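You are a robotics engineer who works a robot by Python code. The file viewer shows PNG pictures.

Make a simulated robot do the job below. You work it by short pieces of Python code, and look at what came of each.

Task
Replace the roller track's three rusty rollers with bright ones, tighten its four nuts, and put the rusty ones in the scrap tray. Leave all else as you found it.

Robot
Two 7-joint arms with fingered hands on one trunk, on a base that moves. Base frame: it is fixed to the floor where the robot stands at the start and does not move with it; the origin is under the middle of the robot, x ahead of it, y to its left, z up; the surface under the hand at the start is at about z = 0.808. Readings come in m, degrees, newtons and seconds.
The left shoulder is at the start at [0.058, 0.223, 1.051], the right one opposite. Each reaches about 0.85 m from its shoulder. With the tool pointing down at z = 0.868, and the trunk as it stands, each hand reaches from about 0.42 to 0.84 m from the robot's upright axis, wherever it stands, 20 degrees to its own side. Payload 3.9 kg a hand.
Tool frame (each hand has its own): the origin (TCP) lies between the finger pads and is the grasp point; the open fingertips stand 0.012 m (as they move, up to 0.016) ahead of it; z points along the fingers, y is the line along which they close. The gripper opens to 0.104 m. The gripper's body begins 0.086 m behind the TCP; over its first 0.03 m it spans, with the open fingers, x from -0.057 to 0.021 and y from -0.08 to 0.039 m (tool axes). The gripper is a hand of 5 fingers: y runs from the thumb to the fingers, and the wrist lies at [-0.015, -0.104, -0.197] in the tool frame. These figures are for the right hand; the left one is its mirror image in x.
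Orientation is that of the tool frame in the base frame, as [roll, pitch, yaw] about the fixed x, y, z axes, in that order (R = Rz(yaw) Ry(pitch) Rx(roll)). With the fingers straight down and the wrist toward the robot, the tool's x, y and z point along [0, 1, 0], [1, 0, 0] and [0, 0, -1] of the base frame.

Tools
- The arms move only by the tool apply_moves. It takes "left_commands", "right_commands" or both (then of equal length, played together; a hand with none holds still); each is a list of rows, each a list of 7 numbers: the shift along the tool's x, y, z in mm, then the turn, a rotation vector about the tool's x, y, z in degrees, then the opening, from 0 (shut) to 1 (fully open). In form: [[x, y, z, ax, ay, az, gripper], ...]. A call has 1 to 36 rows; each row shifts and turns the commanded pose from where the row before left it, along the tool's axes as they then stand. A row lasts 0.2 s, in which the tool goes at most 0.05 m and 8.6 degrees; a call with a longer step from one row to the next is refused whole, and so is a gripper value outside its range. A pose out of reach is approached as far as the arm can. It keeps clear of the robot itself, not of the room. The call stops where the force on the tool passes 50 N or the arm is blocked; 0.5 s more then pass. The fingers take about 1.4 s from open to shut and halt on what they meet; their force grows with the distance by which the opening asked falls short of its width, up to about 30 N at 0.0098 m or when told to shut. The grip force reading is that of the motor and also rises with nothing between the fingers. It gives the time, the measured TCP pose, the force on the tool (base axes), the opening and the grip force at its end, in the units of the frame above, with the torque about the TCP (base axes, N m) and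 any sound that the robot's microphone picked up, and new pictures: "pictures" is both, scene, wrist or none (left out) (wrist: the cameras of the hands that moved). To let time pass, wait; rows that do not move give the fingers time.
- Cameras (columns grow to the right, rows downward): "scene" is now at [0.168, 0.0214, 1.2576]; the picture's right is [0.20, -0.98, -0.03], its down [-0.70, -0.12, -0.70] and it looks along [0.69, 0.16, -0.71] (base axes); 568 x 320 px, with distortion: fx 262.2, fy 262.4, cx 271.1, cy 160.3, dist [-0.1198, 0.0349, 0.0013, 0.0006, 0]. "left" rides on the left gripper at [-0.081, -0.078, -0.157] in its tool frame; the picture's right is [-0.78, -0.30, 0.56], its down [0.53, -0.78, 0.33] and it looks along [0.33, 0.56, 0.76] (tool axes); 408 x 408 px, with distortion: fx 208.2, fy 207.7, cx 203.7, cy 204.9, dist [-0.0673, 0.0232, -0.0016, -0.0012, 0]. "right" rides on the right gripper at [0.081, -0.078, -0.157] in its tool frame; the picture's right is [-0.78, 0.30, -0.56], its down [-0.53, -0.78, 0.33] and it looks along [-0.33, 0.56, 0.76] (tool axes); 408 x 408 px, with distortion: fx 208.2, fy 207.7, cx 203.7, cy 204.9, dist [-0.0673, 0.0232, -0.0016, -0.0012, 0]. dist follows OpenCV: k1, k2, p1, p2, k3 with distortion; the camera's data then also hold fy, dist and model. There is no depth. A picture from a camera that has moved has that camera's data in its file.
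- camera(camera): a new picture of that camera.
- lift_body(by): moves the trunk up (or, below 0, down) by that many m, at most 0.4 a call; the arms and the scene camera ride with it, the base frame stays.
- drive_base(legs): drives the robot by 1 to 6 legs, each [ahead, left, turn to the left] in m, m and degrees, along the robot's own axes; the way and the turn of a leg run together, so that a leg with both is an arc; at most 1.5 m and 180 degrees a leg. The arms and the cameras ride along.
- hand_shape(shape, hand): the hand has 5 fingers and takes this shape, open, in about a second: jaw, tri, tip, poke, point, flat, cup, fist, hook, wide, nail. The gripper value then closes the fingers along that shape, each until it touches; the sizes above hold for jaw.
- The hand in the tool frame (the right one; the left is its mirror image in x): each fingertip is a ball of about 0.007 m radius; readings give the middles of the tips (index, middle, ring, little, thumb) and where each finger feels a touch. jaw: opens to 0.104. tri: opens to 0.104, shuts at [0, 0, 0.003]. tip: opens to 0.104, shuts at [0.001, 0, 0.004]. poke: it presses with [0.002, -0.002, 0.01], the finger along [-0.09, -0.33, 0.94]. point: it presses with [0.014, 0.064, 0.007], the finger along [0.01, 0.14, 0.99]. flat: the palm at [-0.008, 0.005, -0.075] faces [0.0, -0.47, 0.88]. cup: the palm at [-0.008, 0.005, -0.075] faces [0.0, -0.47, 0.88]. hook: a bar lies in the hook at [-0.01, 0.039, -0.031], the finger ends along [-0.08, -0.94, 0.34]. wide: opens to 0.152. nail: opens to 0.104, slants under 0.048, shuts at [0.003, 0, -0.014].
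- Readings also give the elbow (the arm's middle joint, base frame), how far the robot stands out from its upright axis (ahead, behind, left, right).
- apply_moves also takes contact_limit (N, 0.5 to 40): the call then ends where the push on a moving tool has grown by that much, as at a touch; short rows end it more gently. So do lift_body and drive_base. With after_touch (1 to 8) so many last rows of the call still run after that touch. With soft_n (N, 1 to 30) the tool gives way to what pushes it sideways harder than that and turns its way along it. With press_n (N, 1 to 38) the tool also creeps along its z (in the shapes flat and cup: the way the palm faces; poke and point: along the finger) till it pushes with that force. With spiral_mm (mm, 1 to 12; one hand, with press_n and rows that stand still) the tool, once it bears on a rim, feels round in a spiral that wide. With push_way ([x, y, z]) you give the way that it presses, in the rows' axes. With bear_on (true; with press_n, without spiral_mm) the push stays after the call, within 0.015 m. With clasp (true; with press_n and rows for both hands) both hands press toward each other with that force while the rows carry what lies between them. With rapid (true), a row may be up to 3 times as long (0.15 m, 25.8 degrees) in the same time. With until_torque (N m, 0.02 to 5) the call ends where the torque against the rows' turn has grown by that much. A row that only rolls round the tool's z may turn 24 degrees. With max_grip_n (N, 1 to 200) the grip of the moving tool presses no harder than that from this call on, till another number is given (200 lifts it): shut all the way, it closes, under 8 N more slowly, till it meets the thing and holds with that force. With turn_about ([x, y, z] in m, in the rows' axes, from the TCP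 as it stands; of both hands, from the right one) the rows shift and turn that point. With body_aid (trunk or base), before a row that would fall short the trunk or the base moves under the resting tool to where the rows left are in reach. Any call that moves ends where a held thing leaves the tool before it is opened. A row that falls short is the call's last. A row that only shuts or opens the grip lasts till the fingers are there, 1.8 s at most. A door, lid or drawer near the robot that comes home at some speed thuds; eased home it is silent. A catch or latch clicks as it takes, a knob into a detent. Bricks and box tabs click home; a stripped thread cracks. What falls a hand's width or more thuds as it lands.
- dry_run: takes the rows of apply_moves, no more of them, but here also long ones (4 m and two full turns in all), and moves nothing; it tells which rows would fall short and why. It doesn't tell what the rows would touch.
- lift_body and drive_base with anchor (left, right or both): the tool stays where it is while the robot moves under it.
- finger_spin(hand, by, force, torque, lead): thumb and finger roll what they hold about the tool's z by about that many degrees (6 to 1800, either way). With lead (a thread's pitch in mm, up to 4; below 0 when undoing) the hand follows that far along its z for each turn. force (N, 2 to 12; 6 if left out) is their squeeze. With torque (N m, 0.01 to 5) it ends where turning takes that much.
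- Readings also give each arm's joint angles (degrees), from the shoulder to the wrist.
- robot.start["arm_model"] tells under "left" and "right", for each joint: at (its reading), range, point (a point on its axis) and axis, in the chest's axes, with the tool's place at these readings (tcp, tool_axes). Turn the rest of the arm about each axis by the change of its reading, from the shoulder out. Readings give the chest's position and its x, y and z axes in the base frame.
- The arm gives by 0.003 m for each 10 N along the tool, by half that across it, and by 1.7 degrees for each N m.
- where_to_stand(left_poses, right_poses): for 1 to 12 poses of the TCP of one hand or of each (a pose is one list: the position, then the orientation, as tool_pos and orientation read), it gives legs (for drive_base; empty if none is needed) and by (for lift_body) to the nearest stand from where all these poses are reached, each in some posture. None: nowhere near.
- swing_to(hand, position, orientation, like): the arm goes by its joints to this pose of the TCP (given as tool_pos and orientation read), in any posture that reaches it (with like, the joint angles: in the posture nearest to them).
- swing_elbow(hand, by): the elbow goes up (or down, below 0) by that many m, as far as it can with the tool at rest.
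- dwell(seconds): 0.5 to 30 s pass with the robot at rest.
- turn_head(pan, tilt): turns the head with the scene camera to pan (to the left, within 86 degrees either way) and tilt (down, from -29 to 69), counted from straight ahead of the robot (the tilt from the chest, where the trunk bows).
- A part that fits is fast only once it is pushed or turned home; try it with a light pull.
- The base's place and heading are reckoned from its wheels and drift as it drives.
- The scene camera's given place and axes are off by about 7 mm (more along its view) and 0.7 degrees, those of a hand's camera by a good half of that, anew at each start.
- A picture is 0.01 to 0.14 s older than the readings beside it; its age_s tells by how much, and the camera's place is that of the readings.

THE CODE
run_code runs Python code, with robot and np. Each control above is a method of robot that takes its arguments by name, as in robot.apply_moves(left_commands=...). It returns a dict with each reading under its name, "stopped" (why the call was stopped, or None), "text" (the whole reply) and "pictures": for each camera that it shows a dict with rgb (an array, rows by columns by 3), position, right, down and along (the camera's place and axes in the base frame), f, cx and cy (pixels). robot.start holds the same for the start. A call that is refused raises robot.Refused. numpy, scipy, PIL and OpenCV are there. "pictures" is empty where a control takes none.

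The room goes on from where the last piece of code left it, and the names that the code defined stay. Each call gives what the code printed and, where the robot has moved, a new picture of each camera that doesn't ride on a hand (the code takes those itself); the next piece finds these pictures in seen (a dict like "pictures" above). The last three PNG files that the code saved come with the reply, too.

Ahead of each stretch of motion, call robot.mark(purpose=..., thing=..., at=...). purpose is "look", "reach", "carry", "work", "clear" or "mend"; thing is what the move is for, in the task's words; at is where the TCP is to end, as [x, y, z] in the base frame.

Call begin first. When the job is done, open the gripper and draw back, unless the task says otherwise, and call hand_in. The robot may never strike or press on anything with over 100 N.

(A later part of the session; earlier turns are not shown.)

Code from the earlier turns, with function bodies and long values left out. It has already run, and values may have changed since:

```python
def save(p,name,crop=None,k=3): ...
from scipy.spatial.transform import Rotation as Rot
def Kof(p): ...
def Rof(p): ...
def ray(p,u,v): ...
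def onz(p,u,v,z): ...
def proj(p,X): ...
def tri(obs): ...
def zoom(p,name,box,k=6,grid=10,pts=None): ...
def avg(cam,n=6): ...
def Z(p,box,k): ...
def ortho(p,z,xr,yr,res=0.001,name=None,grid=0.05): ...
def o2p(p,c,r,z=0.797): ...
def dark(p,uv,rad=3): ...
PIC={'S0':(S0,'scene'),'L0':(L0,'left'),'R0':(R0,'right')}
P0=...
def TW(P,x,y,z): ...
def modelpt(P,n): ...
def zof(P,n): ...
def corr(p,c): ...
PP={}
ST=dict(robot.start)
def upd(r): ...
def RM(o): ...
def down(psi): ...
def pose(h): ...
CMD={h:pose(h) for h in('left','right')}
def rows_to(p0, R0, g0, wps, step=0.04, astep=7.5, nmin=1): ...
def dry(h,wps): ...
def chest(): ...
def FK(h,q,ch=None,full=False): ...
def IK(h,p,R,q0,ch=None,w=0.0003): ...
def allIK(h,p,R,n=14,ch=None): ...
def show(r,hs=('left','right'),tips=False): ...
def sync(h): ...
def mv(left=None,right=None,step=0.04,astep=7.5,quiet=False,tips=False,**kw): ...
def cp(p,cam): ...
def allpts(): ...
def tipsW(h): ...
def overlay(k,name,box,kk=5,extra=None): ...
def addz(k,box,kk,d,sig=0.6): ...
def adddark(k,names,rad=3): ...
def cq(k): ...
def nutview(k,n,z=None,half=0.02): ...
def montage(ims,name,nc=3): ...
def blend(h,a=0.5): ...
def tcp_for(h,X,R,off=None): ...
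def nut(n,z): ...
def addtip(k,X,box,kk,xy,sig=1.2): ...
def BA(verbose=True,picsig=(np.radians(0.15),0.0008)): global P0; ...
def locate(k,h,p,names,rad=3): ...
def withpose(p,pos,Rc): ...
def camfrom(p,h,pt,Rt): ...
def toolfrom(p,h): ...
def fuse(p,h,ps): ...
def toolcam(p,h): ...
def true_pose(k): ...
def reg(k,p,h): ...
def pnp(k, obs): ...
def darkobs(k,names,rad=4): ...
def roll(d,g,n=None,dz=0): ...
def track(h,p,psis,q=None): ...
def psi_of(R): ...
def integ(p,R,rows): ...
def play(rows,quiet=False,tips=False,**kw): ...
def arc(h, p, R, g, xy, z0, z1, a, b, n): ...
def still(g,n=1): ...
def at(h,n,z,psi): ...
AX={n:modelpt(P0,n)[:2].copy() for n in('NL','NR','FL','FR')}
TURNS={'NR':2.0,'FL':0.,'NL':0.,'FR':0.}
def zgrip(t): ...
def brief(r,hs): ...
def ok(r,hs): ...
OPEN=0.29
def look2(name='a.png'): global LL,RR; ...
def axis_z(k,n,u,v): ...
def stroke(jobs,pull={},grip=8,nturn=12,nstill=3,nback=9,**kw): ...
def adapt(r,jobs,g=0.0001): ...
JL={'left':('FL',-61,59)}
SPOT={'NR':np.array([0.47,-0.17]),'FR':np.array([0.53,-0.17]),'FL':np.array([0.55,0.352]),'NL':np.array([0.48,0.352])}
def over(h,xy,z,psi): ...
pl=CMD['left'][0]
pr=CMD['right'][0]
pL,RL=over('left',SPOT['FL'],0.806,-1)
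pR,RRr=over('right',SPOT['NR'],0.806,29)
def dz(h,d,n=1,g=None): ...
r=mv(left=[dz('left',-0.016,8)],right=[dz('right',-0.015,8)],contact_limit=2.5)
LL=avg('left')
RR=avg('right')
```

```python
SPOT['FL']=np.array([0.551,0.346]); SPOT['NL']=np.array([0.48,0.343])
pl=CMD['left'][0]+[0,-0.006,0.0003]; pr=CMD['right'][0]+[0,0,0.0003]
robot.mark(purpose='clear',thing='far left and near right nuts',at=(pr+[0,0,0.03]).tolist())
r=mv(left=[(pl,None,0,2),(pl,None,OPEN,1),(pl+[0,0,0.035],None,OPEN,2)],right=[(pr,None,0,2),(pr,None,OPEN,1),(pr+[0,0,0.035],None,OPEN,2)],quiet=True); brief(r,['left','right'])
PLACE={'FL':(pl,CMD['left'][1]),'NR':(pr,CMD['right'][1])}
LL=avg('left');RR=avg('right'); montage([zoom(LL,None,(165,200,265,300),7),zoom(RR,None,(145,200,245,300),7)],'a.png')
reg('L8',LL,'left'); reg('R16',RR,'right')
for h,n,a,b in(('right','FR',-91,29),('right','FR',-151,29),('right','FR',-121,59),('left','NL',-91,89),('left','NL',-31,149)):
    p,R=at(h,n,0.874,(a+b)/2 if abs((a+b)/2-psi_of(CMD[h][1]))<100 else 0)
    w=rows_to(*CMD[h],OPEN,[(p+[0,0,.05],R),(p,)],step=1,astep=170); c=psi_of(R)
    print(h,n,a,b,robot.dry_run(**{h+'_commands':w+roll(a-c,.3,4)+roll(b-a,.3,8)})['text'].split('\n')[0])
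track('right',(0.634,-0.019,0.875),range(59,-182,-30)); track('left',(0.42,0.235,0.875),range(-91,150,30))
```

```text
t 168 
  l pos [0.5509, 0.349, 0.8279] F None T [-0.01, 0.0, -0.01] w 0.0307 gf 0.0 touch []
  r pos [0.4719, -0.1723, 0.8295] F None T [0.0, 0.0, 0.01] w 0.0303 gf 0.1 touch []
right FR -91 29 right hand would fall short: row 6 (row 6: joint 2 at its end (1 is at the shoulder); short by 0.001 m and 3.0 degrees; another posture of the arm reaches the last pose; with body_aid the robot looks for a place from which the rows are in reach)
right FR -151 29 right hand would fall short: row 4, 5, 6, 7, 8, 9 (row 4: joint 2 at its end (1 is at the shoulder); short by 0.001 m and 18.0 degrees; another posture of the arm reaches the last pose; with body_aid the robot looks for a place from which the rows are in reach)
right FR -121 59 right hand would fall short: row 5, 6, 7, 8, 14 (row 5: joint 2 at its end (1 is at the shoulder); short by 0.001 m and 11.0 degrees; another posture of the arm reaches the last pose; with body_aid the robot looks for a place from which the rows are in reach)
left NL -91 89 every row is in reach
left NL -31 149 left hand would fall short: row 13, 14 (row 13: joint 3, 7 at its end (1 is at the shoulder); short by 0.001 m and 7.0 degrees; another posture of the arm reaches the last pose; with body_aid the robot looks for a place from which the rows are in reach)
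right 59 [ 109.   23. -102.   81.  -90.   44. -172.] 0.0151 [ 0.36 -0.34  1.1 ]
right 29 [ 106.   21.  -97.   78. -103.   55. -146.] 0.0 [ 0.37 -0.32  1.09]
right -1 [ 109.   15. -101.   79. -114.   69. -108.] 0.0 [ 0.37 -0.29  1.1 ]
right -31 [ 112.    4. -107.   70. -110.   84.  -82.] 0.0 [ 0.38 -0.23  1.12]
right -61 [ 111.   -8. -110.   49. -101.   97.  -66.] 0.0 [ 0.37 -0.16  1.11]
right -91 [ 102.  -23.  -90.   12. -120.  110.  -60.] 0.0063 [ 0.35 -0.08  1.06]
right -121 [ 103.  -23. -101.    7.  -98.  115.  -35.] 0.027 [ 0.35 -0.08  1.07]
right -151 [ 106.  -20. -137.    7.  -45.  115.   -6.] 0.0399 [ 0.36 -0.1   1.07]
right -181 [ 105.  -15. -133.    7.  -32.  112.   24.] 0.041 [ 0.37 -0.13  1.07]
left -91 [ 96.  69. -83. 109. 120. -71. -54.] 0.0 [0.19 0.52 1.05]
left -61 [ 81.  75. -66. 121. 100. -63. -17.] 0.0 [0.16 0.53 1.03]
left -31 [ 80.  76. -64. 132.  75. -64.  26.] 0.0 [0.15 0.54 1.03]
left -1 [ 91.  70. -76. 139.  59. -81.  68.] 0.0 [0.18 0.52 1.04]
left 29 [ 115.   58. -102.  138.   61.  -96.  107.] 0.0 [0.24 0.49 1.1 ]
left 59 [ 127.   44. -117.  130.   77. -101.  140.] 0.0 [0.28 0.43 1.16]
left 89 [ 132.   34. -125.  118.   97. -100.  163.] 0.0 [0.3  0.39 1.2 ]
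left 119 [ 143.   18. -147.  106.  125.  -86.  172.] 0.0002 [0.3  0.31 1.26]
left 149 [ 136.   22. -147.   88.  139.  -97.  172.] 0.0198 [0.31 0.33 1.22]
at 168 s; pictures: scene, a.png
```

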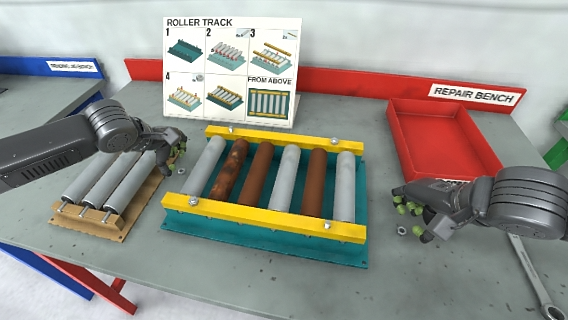

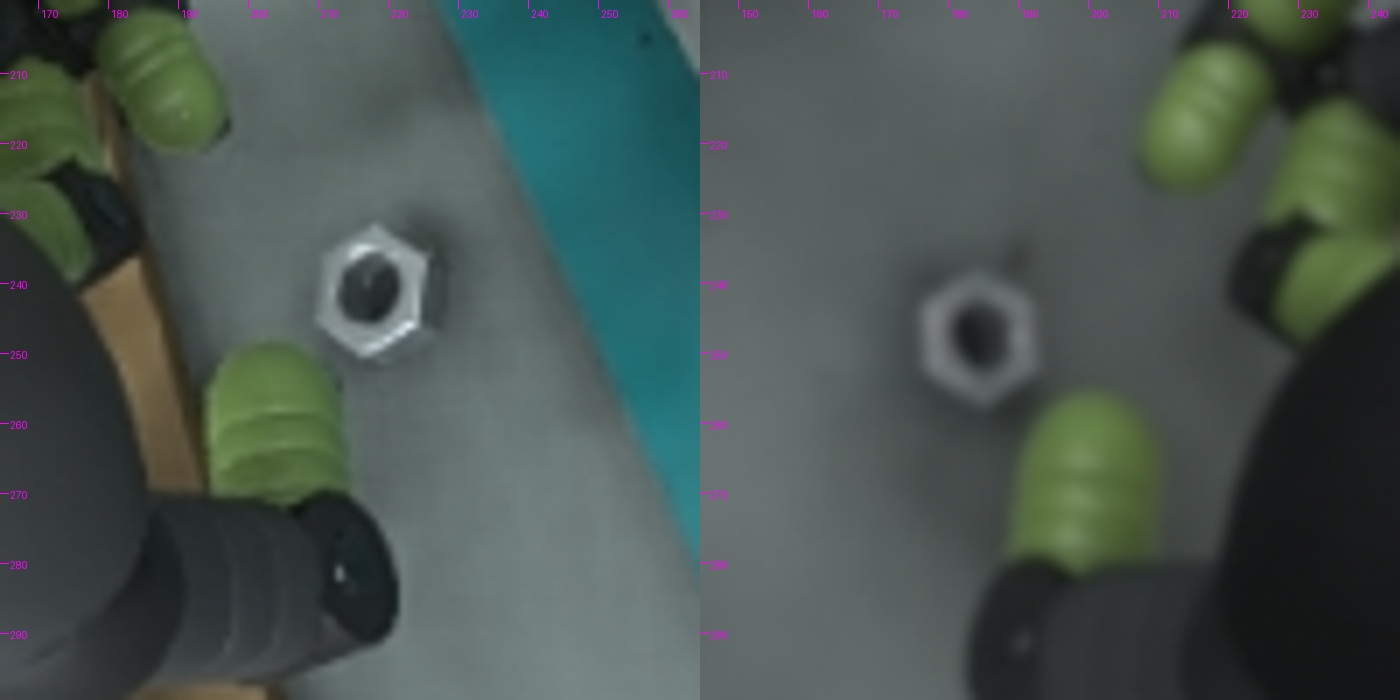

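```python
pA=np.array([0.48,-0.18,0.98]); pB=np.array([0.56,-0.12,0.99])
qA,e,a,el=IK('right',pA,down(29),np.array(ST['right_joint angles']),w=0.0001); print(qA.round(0),e)
HANDPTS=np.array([[0,0,0.01],[0.024,0.065,-0.03],[-0.058,0.065,-0.03],[0,-0.06,-0.02],[0.1,-0.09,-0.16],[0,0,-0.13]])
for psi in (29,59):
  for qB,el in allIK('right',pB,down(psi)):
    if qB[4]>0 and qB[5]<0:
        print(psi,qB.round(0),el)
        for s_ in np.linspace(0,1,9):
            P,R=FK('right',qA+(qB-qA)*s_); H=P+HANDPTS@R.T; print('   ',P.round(2),'min z %.2f'%H[:,2].min(),'x %.2f..%.2f y %.2f..%.2f'%(H[:,0].min(),H[:,0].max(),H[:,1].min(),H[:,1].max()))
track('right',(0.634,-0.019,0.875),range(-61,120,30),np.array([95,20,-70,75,55,-85,70.]))
```

```text
[ 113.   58.  -82.  117.  -94.   73. -147.] 1.039338610345356e-07
29 [104.  40. -72.  98.  78. -78.  30.] [ 0.3184 -0.4202  1.0815]
    [ 0.48 -0.18  0.98] min z 0.97 x 0.35..0.56 y -0.21..-0.13
    [ 0.45 -0.07  1.04] min z 1.02 x 0.38..0.53 y -0.15..-0.05
    [ 0.44 -0.01  1.14] min z 1.07 x 0.39..0.51 y -0.17..-0.00
    [ 0.48 -0.01  1.24] min z 1.15 x 0.45..0.54 y -0.22..0.01
    [ 0.56 -0.06  1.28] min z 1.18 x 0.51..0.59 y -0.24..0.01
    [ 0.64 -0.1   1.25] min z 1.10 x 0.52..0.64 y -0.22..-0.03
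    [ 0.67 -0.13  1.16] min z 1.07 x 0.48..0.68 y -0.19..-0.06
    [ 0.64 -0.13  1.06] min z 1.05 x 0.44..0.69 y -0.18..-0.07
    [ 0.56 -0.12  0.99] min z 0.98 x 0.43..0.64 y -0.15..-0.07
59 [ 95.  36. -58.  88.  90. -83.  -9.] [ 0.3308 -0.4043  1.0408]
    [ 0.48 -0.18  0.98] min z 0.97 x 0.35..0.56 y -0.21..-0.13
    [ 0.45 -0.07  1.04] min z 1.03 x 0.38..0.53 y -0.15..-0.04
    [ 0.45 -0.01  1.16] min z 1.09 x 0.40..0.52 y -0.18..-0.00
    [ 0.5  -0.03  1.27] min z 1.18 x 0.46..0.57 y -0.24..0.00
    [ 0.59 -0.09  1.31] min z 1.20 x 0.54..0.63 y -0.27..-0.02
    [ 0.67 -0.15  1.26] min z 1.12 x 0.56..0.68 y -0.26..-0.06
    [ 0.7  -0.17  1.16] min z 1.08 x 0.51..0.71 y -0.22..-0.10
    [ 0.66 -0.15  1.05] min z 1.04 x 0.46..0.71 y -0.20..-0.08
    [ 0.56 -0.12  0.99] min z 0.98 x 0.43..0.64 y -0.17..-0.05
right -61 [ 108.   -7. -103.   49.   72. -100.  113.] 0.0 [ 0.38 -0.17  1.09]
right -31 [108.   6. -99.  70.  64. -88.  96.] 0.0 [ 0.38 -0.24  1.1 ]
right -1 [103.  16. -92.  79.  59. -75.  69.] 0.0 [ 0.38 -0.29  1.07]
right 29 [ 98.  21. -83.  78.  69. -63.  32.] 0.0 [ 0.37 -0.32  1.04]
right 59 [ 94.  20. -76.  67.  89. -63. -15.] 0.0 [ 0.37 -0.32  1.03]
right 89 [ 93.  10. -68.  44. 101. -80. -58.] 0.0 [ 0.38 -0.26  1.03]
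right 119 [ 101.   -7.  -79.    7.  116.  -98. -101.] 0.0099 [ 0.38 -0.16  1.06]
at 168 s; pictures: none, as the robot has not moved
```

```python
AX={n:modelpt(P0,n)[:2].copy() for n in('NL','NR','FL','FR')}
pL,RL=at('left','NL',0.886,-31); pl=CMD['left'][0]
robot.mark(purpose='reach',thing='near left and far right nuts',at=pL.tolist())
r=mv(left=[(pl+[-0.005,-0.003,0.06],None,OPEN,2),(pL+[0.04,0.04,0.035],down(-21),OPEN,4),(pL,RL,OPEN,3)],right=[(pA,None,OPEN,6)],quiet=True); brief(r,['left','right'])
try:
    r=upd(robot.swing_to(hand='right',position=[0.60,-0.06,0.97],orientation=[180,0,119],like=[100,28,-78,88,74,-72,31])); show(r,('right',),True); sync('right')
except robot.Refused as e: print('refused',e)
```

```text
t 170 
  l pos [0.4222, 0.2406, 0.8852] F None T [0.02, 0.01, 0.01] w 0.0307 gf 0.1 touch []
  r pos [0.4779, -0.181, 0.9807] F None T [0.03, 0.02, -0.02] w 0.0303 gf 0.0 touch []
t 174.9 stopped: None
right tool_pos=[0.5995, -0.0587, 0.9686] orientation=[-180.0, -0.1, 118.9] contact_force=[0.2, 0.0, 0.1] torque=[0.0, 0.03, 0.0] grip_width=0.0303 grip_force=0.1
  tips [[0.002, 0.0223, -0.0139], [-0.0084, -0.0035, -0.0474], [-0.0253, -0.0073, -0.0558], [-0.0361, -0.0085, -0.0623], [0.0023, -0.0229, -0.0152]] q [102.6, 28.5, -73.3, 87.9, 73.4, -76.1, 30.4]
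at 175 s; pictures: scene
```

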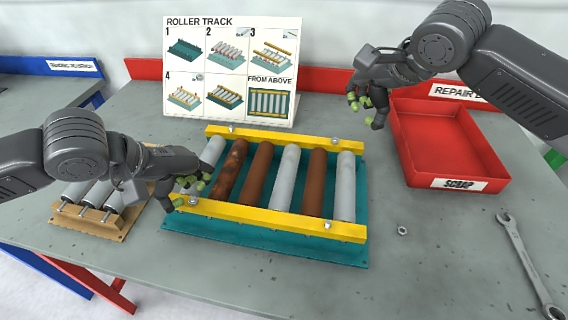

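```python
CMD['right']=(np.array([0.60,-0.06,0.97]),down(29))
pR,RRr=at('right','FR',0.886,29)
robot.mark(purpose='reach',thing='far right nut',at=pR.tolist())
r=mv(right=[(pR+[-0.005,-0.005,0.03],RRr,OPEN,2),(pR,None,OPEN,2)],quiet=True); brief(r,['left','right']); print(CMD['left'][0],pR)
reg('L9',avg('left'),'left'); reg('R17',avg('right'),'right')
overlay('L9','a.png',(0,0,408,408),3); overlay('R17','b.png',(0,0,408,408),3)
montage([zoom(PIC['L9'][0],None,(185,218,230,263),14,10,proj(cp(*PIC['L9']),[modelpt(P0,'NL')])),zoom(PIC['R17'][0],None,(175,222,220,267),14,10,proj(cp(*PIC['R17']),[modelpt(P0,'FR')]))],'c.png')
```

```text
t 176 
  l pos [0.4222, 0.2409, 0.8855] F None T [0.01, 0.0, 0.0] w 0.0307 gf 0.0 touch []
  r pos [0.6351, -0.0205, 0.8862] F None T [0.0, 0.02, 0.0] w 0.0303 gf 0.1 touch []
[0.421  0.2377 0.886 ] [ 0.6353 -0.0215  0.886 ]
at 176 s; pictures: scene, a.png, b.png, c.png
```

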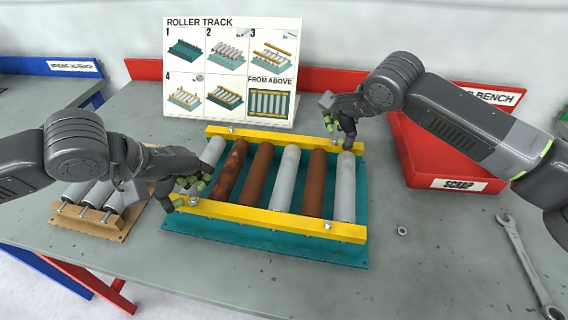

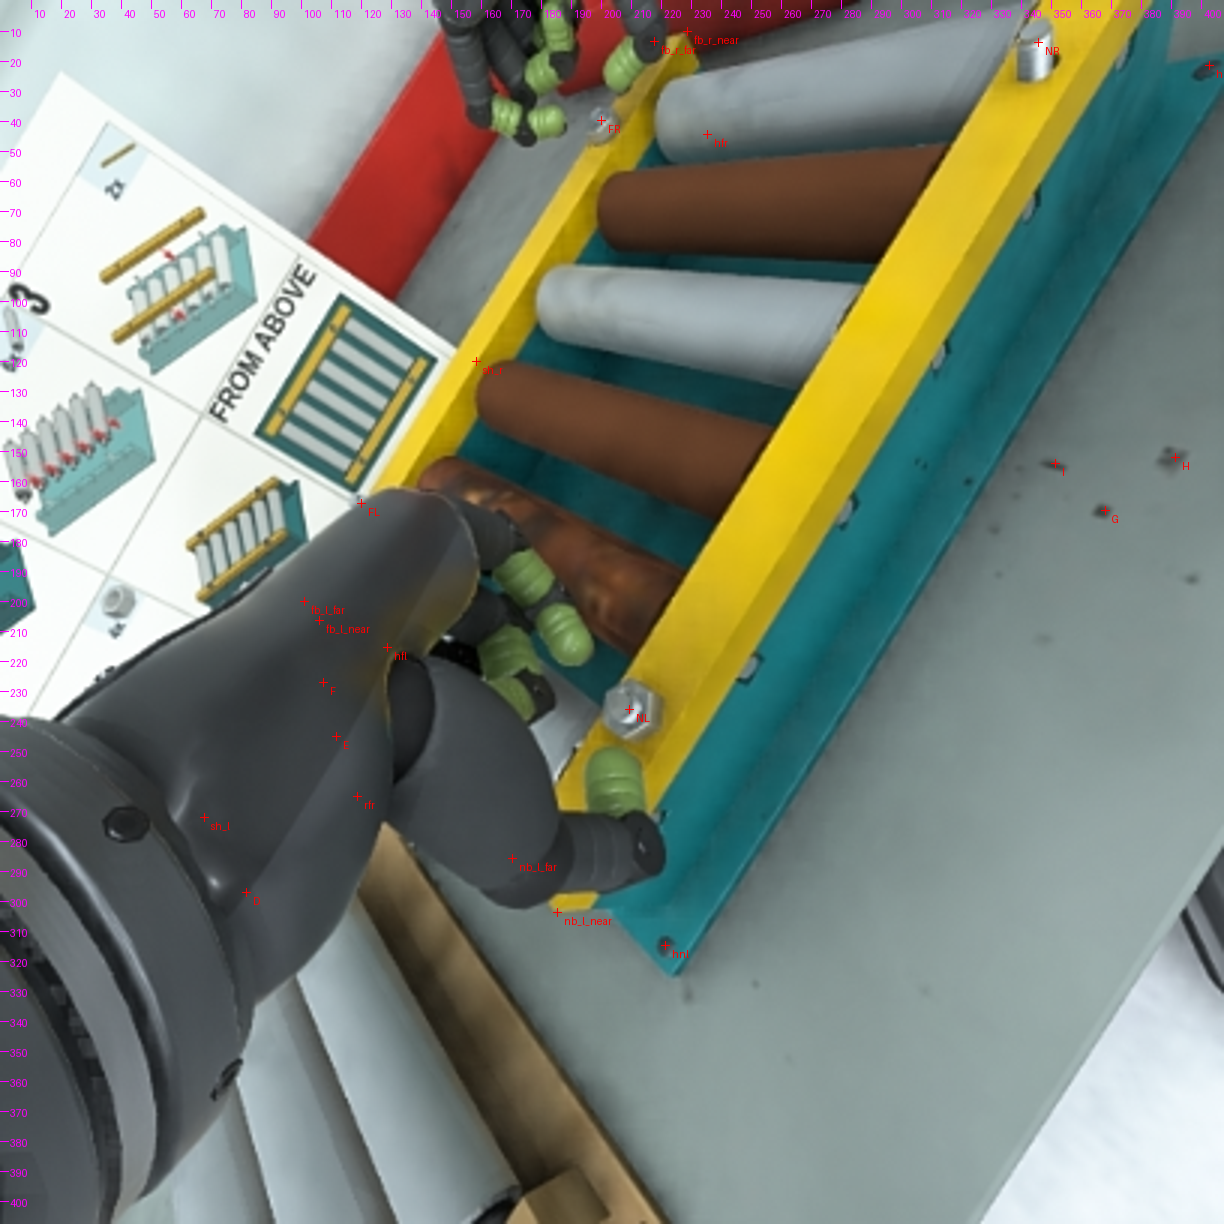

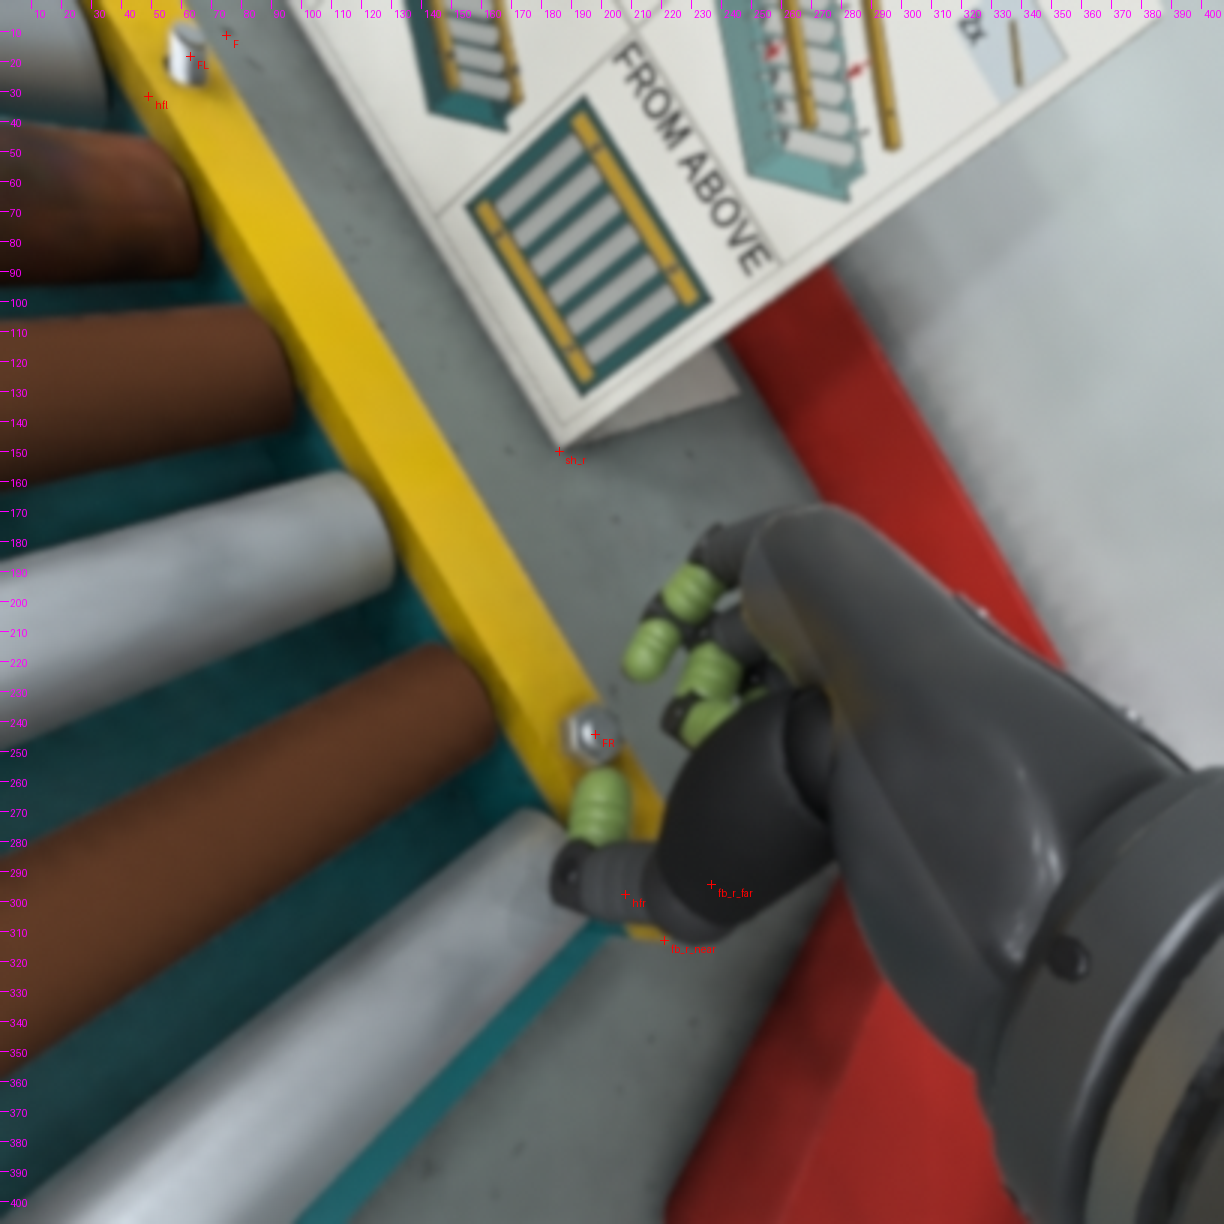

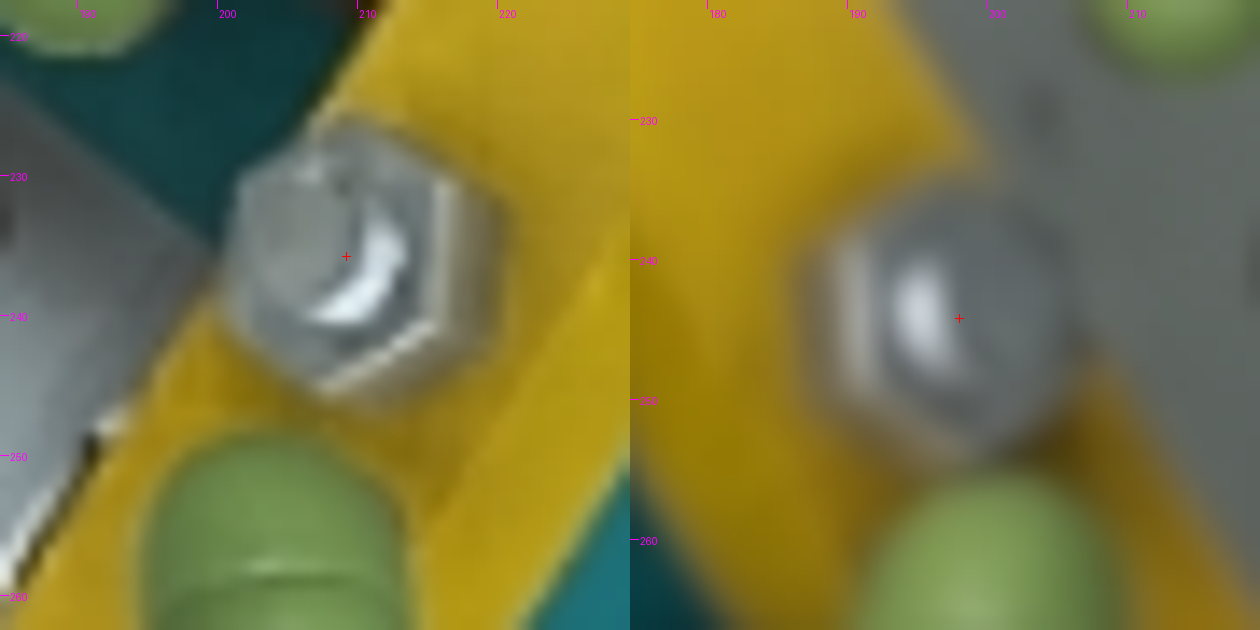

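```python
addz('L9',(185,218),14,{'NL':(336,256)},0.4); adddark('L9',['G','H','I','hnl'],3); addz('L9',(0,0),3,{'FR':(601,123)},0.7)
addz('R17',(175,222),14,{'FR':(962-630,318)},0.4); addz('R17',(0,0),3,{'sh_r':(561,447)},0.7); adddark('R17',['F'],3)
BA(picsig=(np.radians(0.12),0.0007))
AX={n:modelpt(P0,n)[:2].copy() for n in('NL','NR','FL','FR')}; AX0={n:AX[n].copy() for n in AX}
for k,h in(('L9','left'),('R17','right')):
    p,R=true_pose(k); print(h,p,CMD[h][0],np.degrees(Rot.from_matrix(CMD[h][1].T@R).as_rotvec())); CMD[h]=(p,CMD[h][1])
pL,RL=at('left','NL',0.880,-31); pR,RRr=at('right','FR',0.880,29)
robot.mark(purpose='work',thing='near left and far right nuts',at=pR.tolist())
mv(left=[(pL,RL,OPEN,1)],right=[(pR,RRr,OPEN,1)],quiet=True)
J={'right':('FR',-31,89),'left':('NL',-91,29)}
r=stroke(J,nback=5,nturn=9); look2()
```

```text
L9 G [-1.2  0.4]; L9 H [-1.6  0.5]; L9 I [-0.9  0.5]; L9 hnl [-0.5 -0.9]; R17 F [ 0.4 -1.4]; cost 42.22540081331731 n 385
{'zt': '0.8004±0.0010', 'cx': '0.5267±0.0006', 'cy': '0.1081±0.0005', 'yaw': '-0.0250±0.0020', 'sx': '0.1101±0.0003', 'sy': '0.1243±0.0003', 'zs': '0.8858±0.0008', 'bl': '0.1901±0.0005', 'bw': '0.0130±0.0003', 'zb': '0.8785±0.0008', 'hx': '0.1317±0.0003', 'hy': '0.2015±0.0005', 'zp': '0.8095±0.0009', 'zr': '0.8060±0.0012'}
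scene [0.4268 0.0534 0.2447] [ -2.2831  -7.5436 -11.9013]
left [-0.0439 -0.0078  0.164 ] [ 1.3498  3.0287 -5.8287]
right [ 0.0586  0.0421 -0.116 ] [ 1.5405 -1.3185 -0.9547]
out ('L0', 'nb_l_near') [-0.463  -1.9935]
tips [-1.0874 -0.7077  0.3903  0.7869  0.2081 -0.5991 -0.4319  1.014 ]
NL [0.4197 0.2352 0.8858]
NR [ 0.4135 -0.0134  0.8858]
FL [0.6399 0.2297 0.8858]
FR [ 0.6337 -0.0189  0.8858]
left [0.4225 0.24   0.8859] [0.421  0.2377 0.886 ] [-0.0614 -0.1587  0.0338]
right [ 0.635  -0.0203  0.8861] [ 0.6353 -0.0215  0.886 ] [ 0.0595 -0.2704 -0.0857]
{'FR': 0.33, 'NL': 0.33} {'right': [1.1, 0.4, 1.1], 'left': [-0.0, -0.9, 0.9]}
t 182 
  r pos [0.6378, -0.0185, 0.8743] F [2.44, 1.02, 1.38] T [-0.01, 0.06, -0.02] w 0.0139 gf 7.9 touch [[0.0017, 0.0092, -0.0124], [0.0018, -0.0093, -0.0105]]
  l pos [0.4183, 0.237, 0.8741] F [0.83, -0.67, 3.33] T [0.0, 0.01, 0.04] w 0.0126 gf 7.8 touch [[-0.0002, 0.0081, -0.0092], [-0.0013, -0.0092, -0.0106]]
at 182 s; pictures: scene, a.png
```

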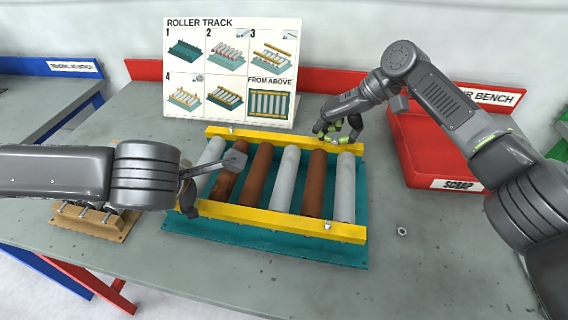

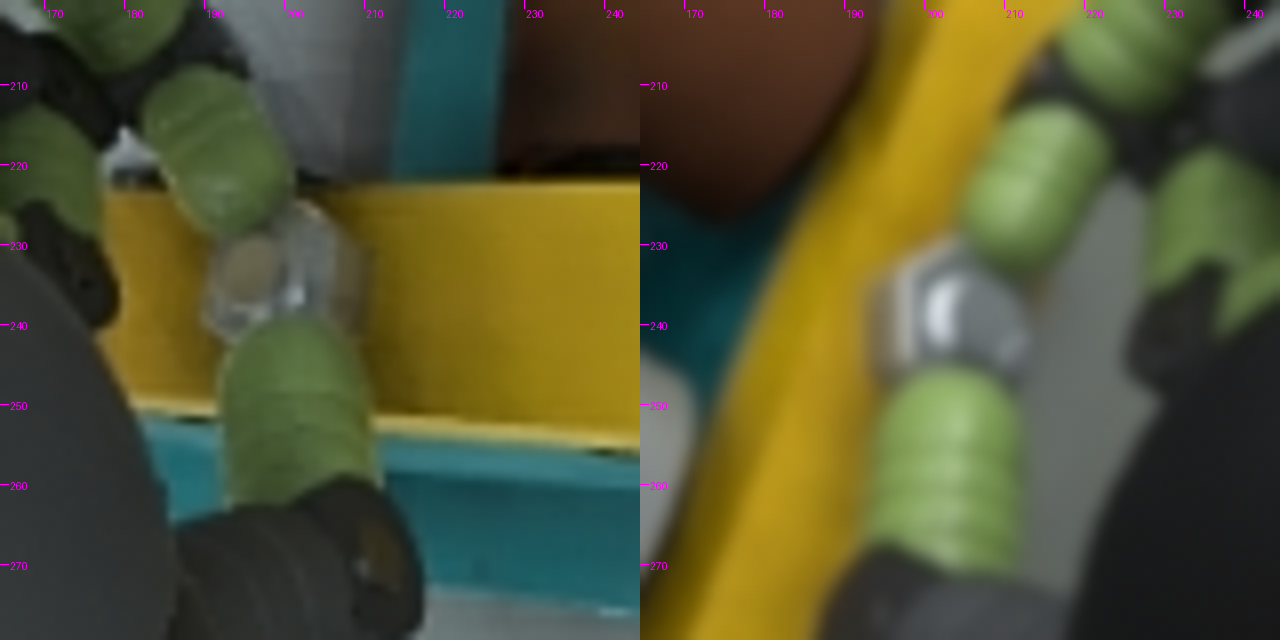

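```python
for i in range(9):
    r=stroke(J,nback=6,nturn=9,nstill=2 if i<8 else 3,pull={} if i<8 else {'left':0.003,'right':0.003})
    if not ok(r,J): break
    adapt(r,J,0.00005)
look2()
```

```text
{'FR': 0.67, 'NL': 0.67} {'right': [1.4, 0.6, 0.8], 'left': [0.1, -0.8, 0.9]}
t 189 
  r pos [0.6381, -0.0183, 0.874] F [1.28, 1.95, 1.57] T [-0.03, 0.02, -0.02] w 0.0122 gf 8.0 touch [[0.0022, 0.0081, -0.0121], [0.0012, -0.009, -0.0114]]
  l pos [0.4184, 0.2371, 0.8741] F [1.91, -0.33, 2.58] T [0.01, -0.01, -0.01] w 0.0117 gf 7.9 touch [[-0.0001, 0.0083, -0.0092], [-0.0013, -0.0088, -0.0122]]
{'FR': 1.0, 'NL': 1.0} {'right': [1.3, -0.1, 1.0], 'left': [-0.1, -1.2, 0.6]}
t 195 
  r pos [0.638, -0.0189, 0.8742] F [1.19, 1.56, -0.08] T [0.0, 0.04, -0.04] w 0.0133 gf 8.3 touch [[0.0033, 0.0085, -0.0118], [0.0012, -0.0078, -0.0127]]
  l pos [0.4183, 0.2366, 0.8738] F [2.97, -1.16, 2.62] T [0.05, 0.0, 0.0] w 0.0122 gf 8.4 touch [[0.0004, 0.0076, -0.0101], [-0.0016, -0.0085, -0.012]]
{'FR': 1.0, 'NL': 1.0} {'right': [0.0, 0.0, 0.0], 'left': [0.0, 0.0, 0.0]}
t 202 stopped in row 16 (left hand): the held thing left the tool; the commanded pose is now the measured one
  r pos [0.6363, -0.0198, 0.8735] F None T [-0.02, 0.03, 0.02] w 0.0116 gf 7.9 touch [[0.0012, 0.0059, -0.0101], [0.0003, -0.0107, -0.0112]]
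  l pos [0.419, 0.2383, 0.8719] F None T [-0.03, 0.02, 0.04] w 0.0195 gf 4.3 touch [[-0.005, 0.0111, -0.0102]]
at 202 s; pictures: scene, a.png
```

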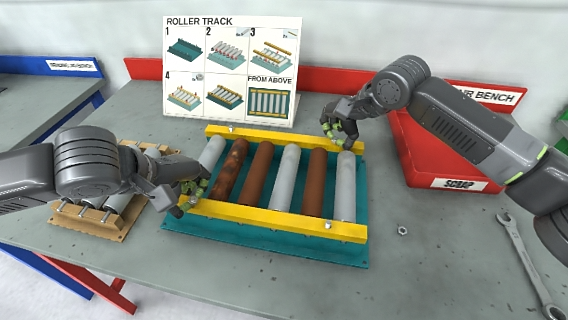

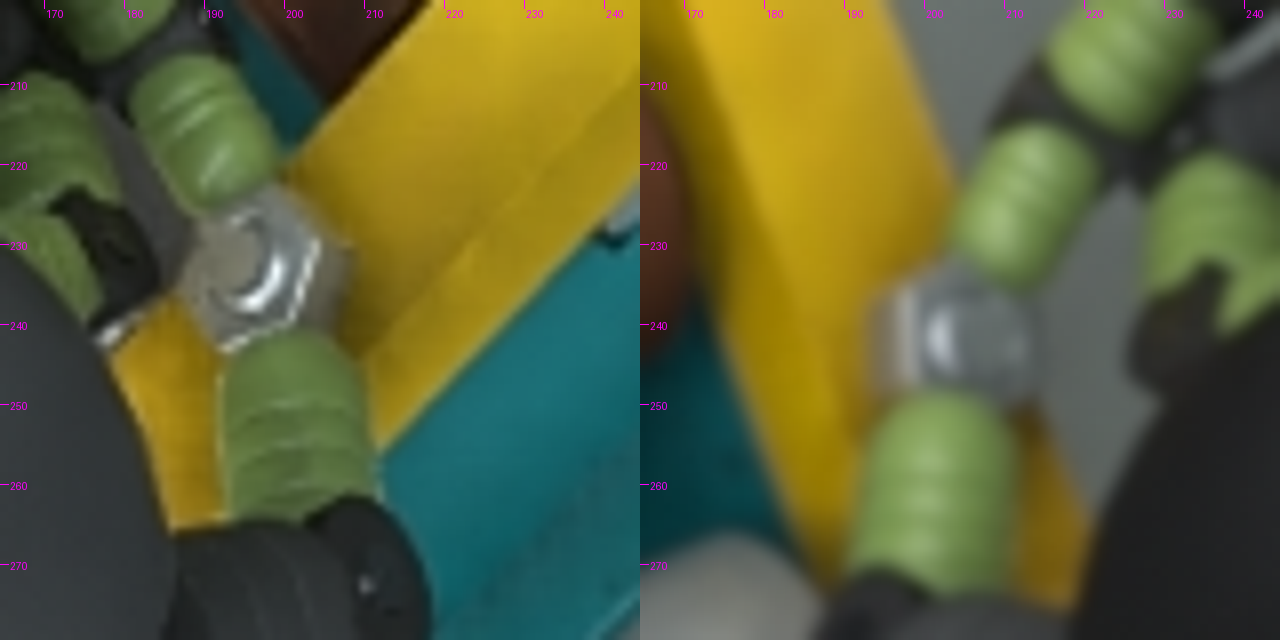

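```python
show(r,tips=True)
reg('L10',LL,'left'); reg('R18',RR,'right')
print(pnp('L10',darkobs('L10',['G','H','I','hnl'],3)),true_pose('L10')[0],psi_of(true_pose('L10')[1]))
PP['R18']=np.zeros(6); print(true_pose('R18')[0],psi_of(true_pose('R18')[1]))
montage([nutview('L10','NL',0.8878),nutview('R18','FR',0.8878)],'a.png'); print(AX)
```

```text
t 201.7 stopped: stopped in row 16 (left hand): the held thing left the tool; the commanded pose is now the measured one
left tool_pos=[0.419, 0.2383, 0.8719] orientation=[-179.7, 0.1, 71.9] contact_force=[1.2, -0.1, 1.2] torque=[-0.03, 0.02, 0.04] grip_width=0.0195 grip_force=4.3
  tips [[-0.004, 0.0155, -0.0141], [0.0084, -0.0043, -0.0478], [0.0248, -0.0067, -0.056], [0.0358, -0.0077, -0.0623], [-0.0015, -0.0182, -0.015]] q [113.4, 75.9, -100.4, 136.3, 67.9, -63.4, 48.6]
right tool_pos=[0.6363, -0.0198, 0.8735] orientation=[-179.8, 0.0, 131.7] contact_force=[0.4, 1.8, 1.0] torque=[-0.02, 0.03, 0.02] grip_width=0.0116 grip_force=7.9
  tips [[0.0031, 0.0109, -0.0124], [-0.0075, -0.0026, -0.0583], [-0.0255, -0.0039, -0.0645], [-0.0364, -0.0061, -0.0697], [0.0023, -0.0153, -0.0156]] q [92.0, 20.9, -73.4, 74.9, 72.8, -65.0, 11.0]
  | left_touch: [[-0.005, 0.0111, -0.0102], -, -, -, -]
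  | right_touch: [[0.0012, 0.0059, -0.0101], -, -, -, [0.0003, -0.0107, -0.0112]]
  | left joints allow a turn about the tool's z of: [220.0, -120.0]
  | right joints allow a turn about the tool's z of: [120.0, -60.0]
  | stopped in row 16 (left hand): the held thing left the tool; the commanded pose is now the measured one
[[0.1, -0.0], [-0.1, -0.2], [-0.1, 0.2]] [0.4188 0.2375 0.8723] -18.066703958794083
[ 0.6362 -0.019   0.8731] 41.626947233317544
{'NL': array([0.4199, 0.2351]), 'NR': array([ 0.4135, -0.0134]), 'FL': array([0.6399, 0.2297]), 'FR': array([ 0.6338, -0.0187])}
at 202 s; pictures: a.png
```

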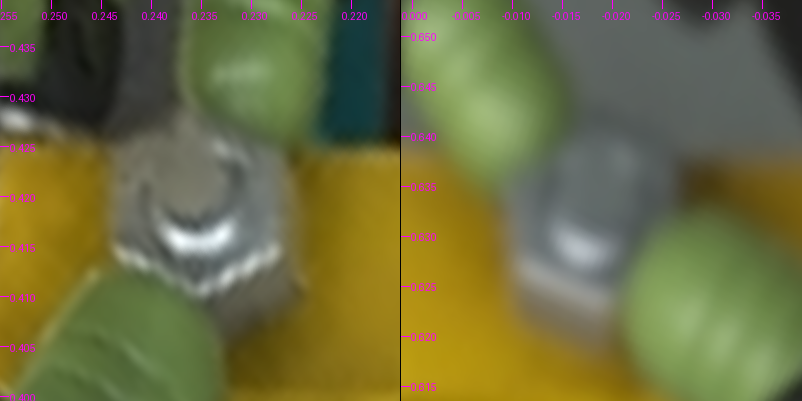

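```python
CMD['left']=true_pose('L10'); CMD['right']=true_pose('R18')
def zgrip(t): return max(0.8741,0.8690+0.0015*t)
TURNS['FR']=1.2
# level the small measured tilt on the way back
def arc(h,p,R,g,xy,z0,z1,a,b,n):
    out=[]
    for i in range(1,n+1):
        R1=down(a+(b-a)*i/n); p1=tcp_for(h,[xy[0],xy[1],0],R1); p1[2]=z0+(z1-z0)*i/n
        rv=np.degrees(Rot.from_matrix(R.T@R1).as_rotvec())
        out.append([*(R.T@(p1-p)*1000),0,0,rv[2],g]); p,R=p1,R@Rot.from_rotvec([0,0,np.radians(rv[2])]).as_matrix()
    return out,p,R
robot.mark(purpose='work',thing='near left and far right nuts',at=CMD['right'][0].tolist())
rows={}
for h in J:
    p,R=CMD[h]; pp,RR_=at(h,J[h][0],0.8745,psi_of(R)); rows[h]=still(OPEN)+rows_to(p,R,OPEN,[(pp,RR_,OPEN)])
play(rows,quiet=True)
r=stroke({'right':('FR',-18,89),'left':('NL',-91,29)},nback=4,nturn=9); look2()
```

```text
{'FR': 1.5, 'NL': 1.33} {'right': [1.5, 0.3, 0.9], 'left': [-0.4, 1.1, 0.0]}
t 209 
  r pos [0.6383, -0.0184, 0.875] F [2.26, 1.79, 2.8] T [-0.07, 0.04, -0.03] w 0.0127 gf 7.8 touch [[0.002, 0.0098, -0.0113], [0.0004, -0.0089, -0.0111]]
  l pos [0.4182, 0.2389, 0.8741] F [-0.7, 0.19, 3.27] T [-0.03, 0.0, 0.0] w 0.0117 gf 8.2 touch [[0.0004, 0.0085, -0.0093], [-0.0007, -0.0094, -0.0127]]
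at 209 s; pictures: scene, a.png
```

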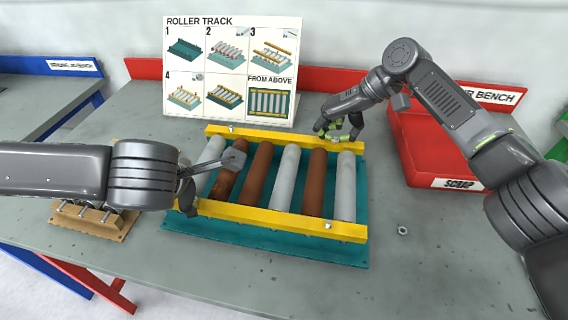

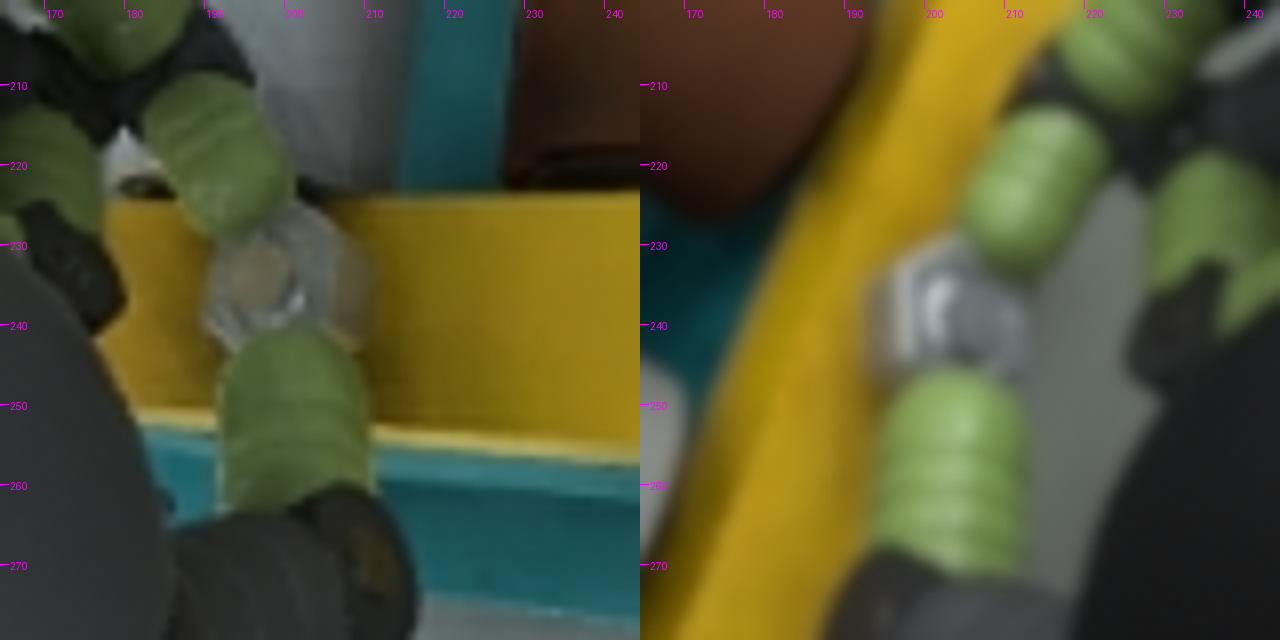

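```python
def zgrip(t): return max(0.8738,0.8690+0.0015*t)
for i in range(6):
    r=stroke(J,nback=6,nturn=9,nstill=2 if i<5 else 3,pull={} if i<5 else {'left':0.003,'right':0.003})
    if not ok(r,J): break
    adapt(r,J,0.00005)
look2()
```

```text
{'FR': 1.83, 'NL': 1.67} {'right': [0.3, 1.1, 0.2], 'left': [-0.7, 1.4, 0.1]}
t 216 
  r pos [0.6371, -0.0176, 0.874] F [0.38, 2.94, 0.73] T [-0.05, 0.0, 0.01] w 0.0118 gf 8.1 touch [[0.0023, 0.0078, -0.0108], [0.0018, -0.0098, -0.0116]]
  l pos [0.4179, 0.2392, 0.8739] F [-1.45, -0.75, 1.71] T [0.0, -0.04, -0.03] w 0.0123 gf 8.1 touch [[-0.0006, 0.0091, -0.01], [-0.0019, -0.0091, -0.0133]]
{'FR': 2.16, 'NL': 2.0} {'right': [0.3, 0.9, -0.1], 'left': [-1.3, 1.0, -0.7]}
t 222 
  r pos [0.6371, -0.0176, 0.8737] F [-1.63, 1.44, 2.41] T [0.0, -0.04, -0.02] w 0.0119 gf 8.2 touch [[0.0043, 0.0075, -0.0115], [0.001, -0.0091, -0.0112]]
  l pos [0.4172, 0.2387, 0.8731] F [0.52, 0.25, 0.89] T [-0.02, -0.01, -0.01] w 0.0119 gf 8.7 touch [[-0.0019, 0.0085, -0.0133], [-0.0015, -0.0092, -0.0158]]
{'FR': 2.5, 'NL': 2.33} {'right': [0.8, 1.3, 0.8], 'left': [-0.8, -0.3, 0.8]}
t 229 
  r pos [0.6375, -0.0172, 0.8746] F [-2.2, 4.05, 0.23] T [-0.05, -0.02, -0.04] w 0.0111 gf 7.6 touch [[0.0024, 0.0071, -0.0136], [0.002, -0.0103, -0.0139]]
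  l pos [0.4177, 0.2375, 0.8746] F [2.3, -1.39, 1.68] T [0.01, 0.0, 0.02] w 0.0105 gf 7.9 touch [[-0.0028, 0.0085, -0.0131], [-0.0018, -0.0091, -0.0136]]
{'FR': 2.83, 'NL': 2.67} {'right': [0.2, 1.6, 0.5], 'left': [-1.4, -0.2, 0.4]}
t 236 
  r pos [0.6368, -0.0167, 0.8743] F [-3.91, 2.47, 0.3] T [-0.06, -0.03, -0.03] w 0.0098 gf 7.7 touch [[0.0034, 0.0084, -0.0127], [0.0017, -0.0082, -0.0142]]
  l pos [0.4172, 0.2375, 0.8742] F [2.9, -1.2, 0.24] T [0.07, 0.03, 0.0] w 0.0112 gf 7.7 touch [[-0.0023, 0.0076, -0.0135], [-0.0037, -0.0091, -0.0147]]
{'FR': 3.16, 'NL': 3.0} {'right': [1.0, -0.3, 1.3], 'left': [-1.3, 0.1, 1.2]}
t 243 
  r pos [0.6374, -0.0184, 0.8751] F [-3.37, 2.25, 0.47] T [-0.02, -0.05, 0.0] w 0.0114 gf 7.9 touch [[0.0044, 0.0084, -0.0132], [0.0037, -0.0095, -0.0153]]
  l pos [0.4175, 0.2377, 0.875] F [3.33, 0.17, 0.37] T [-0.02, 0.05, 0.0] w 0.0099 gf 7.8 touch [[-0.0031, 0.0079, -0.0138], [-0.0044, -0.0094, -0.0147]]
{'FR': 3.5, 'NL': 3.33} {'right': [2.5, -0.2, -0.4], 'left': [-1.1, 0.4, -0.8]}
t 252 
  r pos [0.6387, -0.0182, 0.8768] F [-2.96, 2.85, -0.77] T [-0.03, -0.04, -0.01] w 0.0115 gf 7.8 touch [[0.0034, 0.0087, -0.0137], [0.0036, -0.0097, -0.0147]]
  l pos [0.4178, 0.238, 0.8762] F [1.14, 0.27, -0.35] T [-0.01, 0.01, 0.02] w 0.0112 gf 8.6 touch [[-0.0045, 0.0078, -0.0129], [-0.0032, -0.0081, -0.015]]
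at 252 s; pictures: scene, a.png
```

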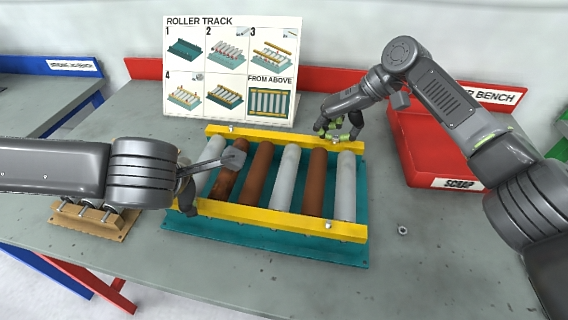

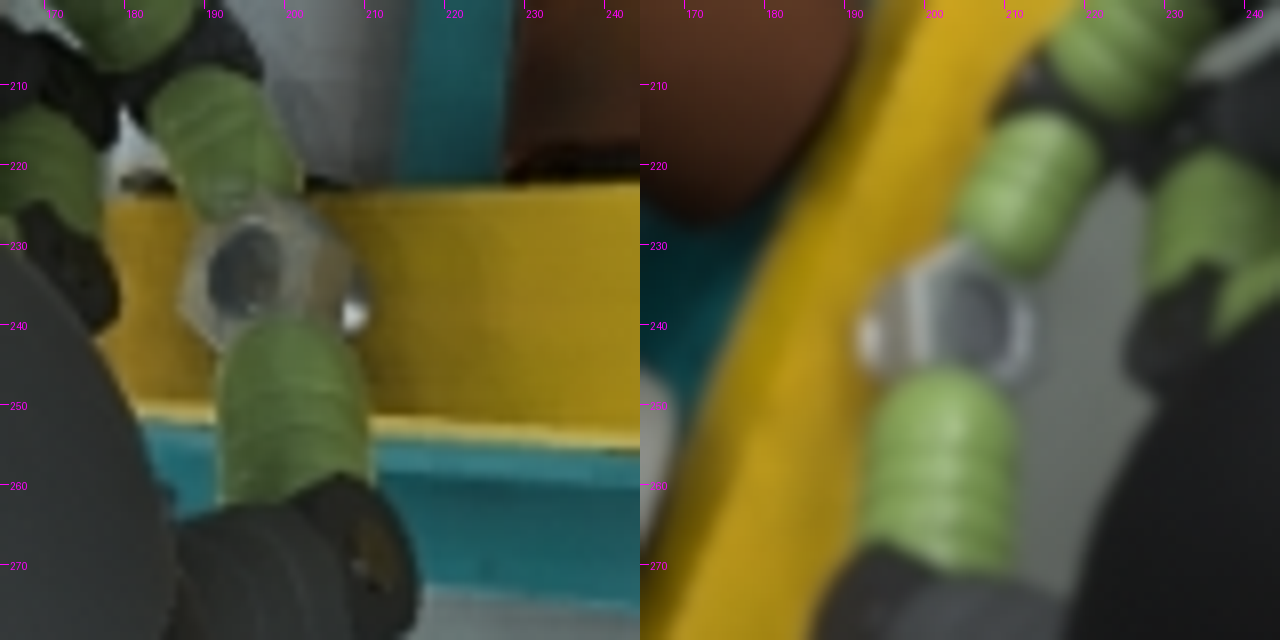

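```python
SPOT['FR']=np.array([0.48,-0.235])
pl=CMD['left'][0]; pr=CMD['right'][0]
pL,RL=over('left',SPOT['NL'],0.802,-1); pR,RRr=over('right',SPOT['FR'],0.802,29)
robot.mark(purpose='carry',thing='near left and far right nuts',at=pR.tolist())
r=mv(left=[(pl+[0.0002,0,0.012],None,0,3),(pl+[0.003,0.008,0.035],None,0,1),(pL+[-0.005,-0.005,0.095],RL,0,8),(pL,None,0,4)],
     right=[(pr+[-0.0006,0.0006,0.012],None,0,3),(pr+[-0.005,-0.005,0.04],None,0,1),(pR+[0.01,0.02,0.11],RRr,0,8),(pR,None,0,4)],quiet=True); brief(r,['left','right']); print(pL,pR)
if not r['stopped']:
    r=mv(left=[dz('left',-0.012,6)],right=[dz('right',-0.012,6)],contact_limit=2.5,quiet=True); brief(r,['left','right'])
look2()
```

```text
t 256 
  l pos [0.4784, 0.3455, 0.8021] F None T [0.03, -0.02, -0.01] w 0.0107 gf 8.1 touch [[-0.0027, 0.0086, -0.0125], [-0.0034, -0.0092, -0.0147]]
  r pos [0.4848, -0.2416, 0.8003] F None T [0.0, -0.02, 0.0] w 0.0121 gf 8.1 touch [[0.0033, 0.0073, -0.0142], [0.0023, -0.01, -0.0146]]
[0.4802 0.346  0.802 ] [ 0.4815 -0.2376  0.802 ]
t 258 stopped in row 6 (right hand): the force on the tool changed by as much as was asked; the commanded pose now lies on the row's line, as far along as the tool got
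  l pos [0.4784, 0.3451, 0.7938] F None T [0.0, -0.01, -0.01] w 0.0107 gf 8.5 touch [[-0.0029, 0.0086, -0.0126], [-0.0031, -0.0085, -0.0149]]
  r pos [0.4851, -0.2391, 0.7934] F None T [0.03, 0.01, -0.03] w 0.0124 gf 7.9 touch [[0.0034, 0.0076, -0.0141], [0.0024, -0.0109, -0.0151]]
at 258 s; pictures: scene, a.png
```

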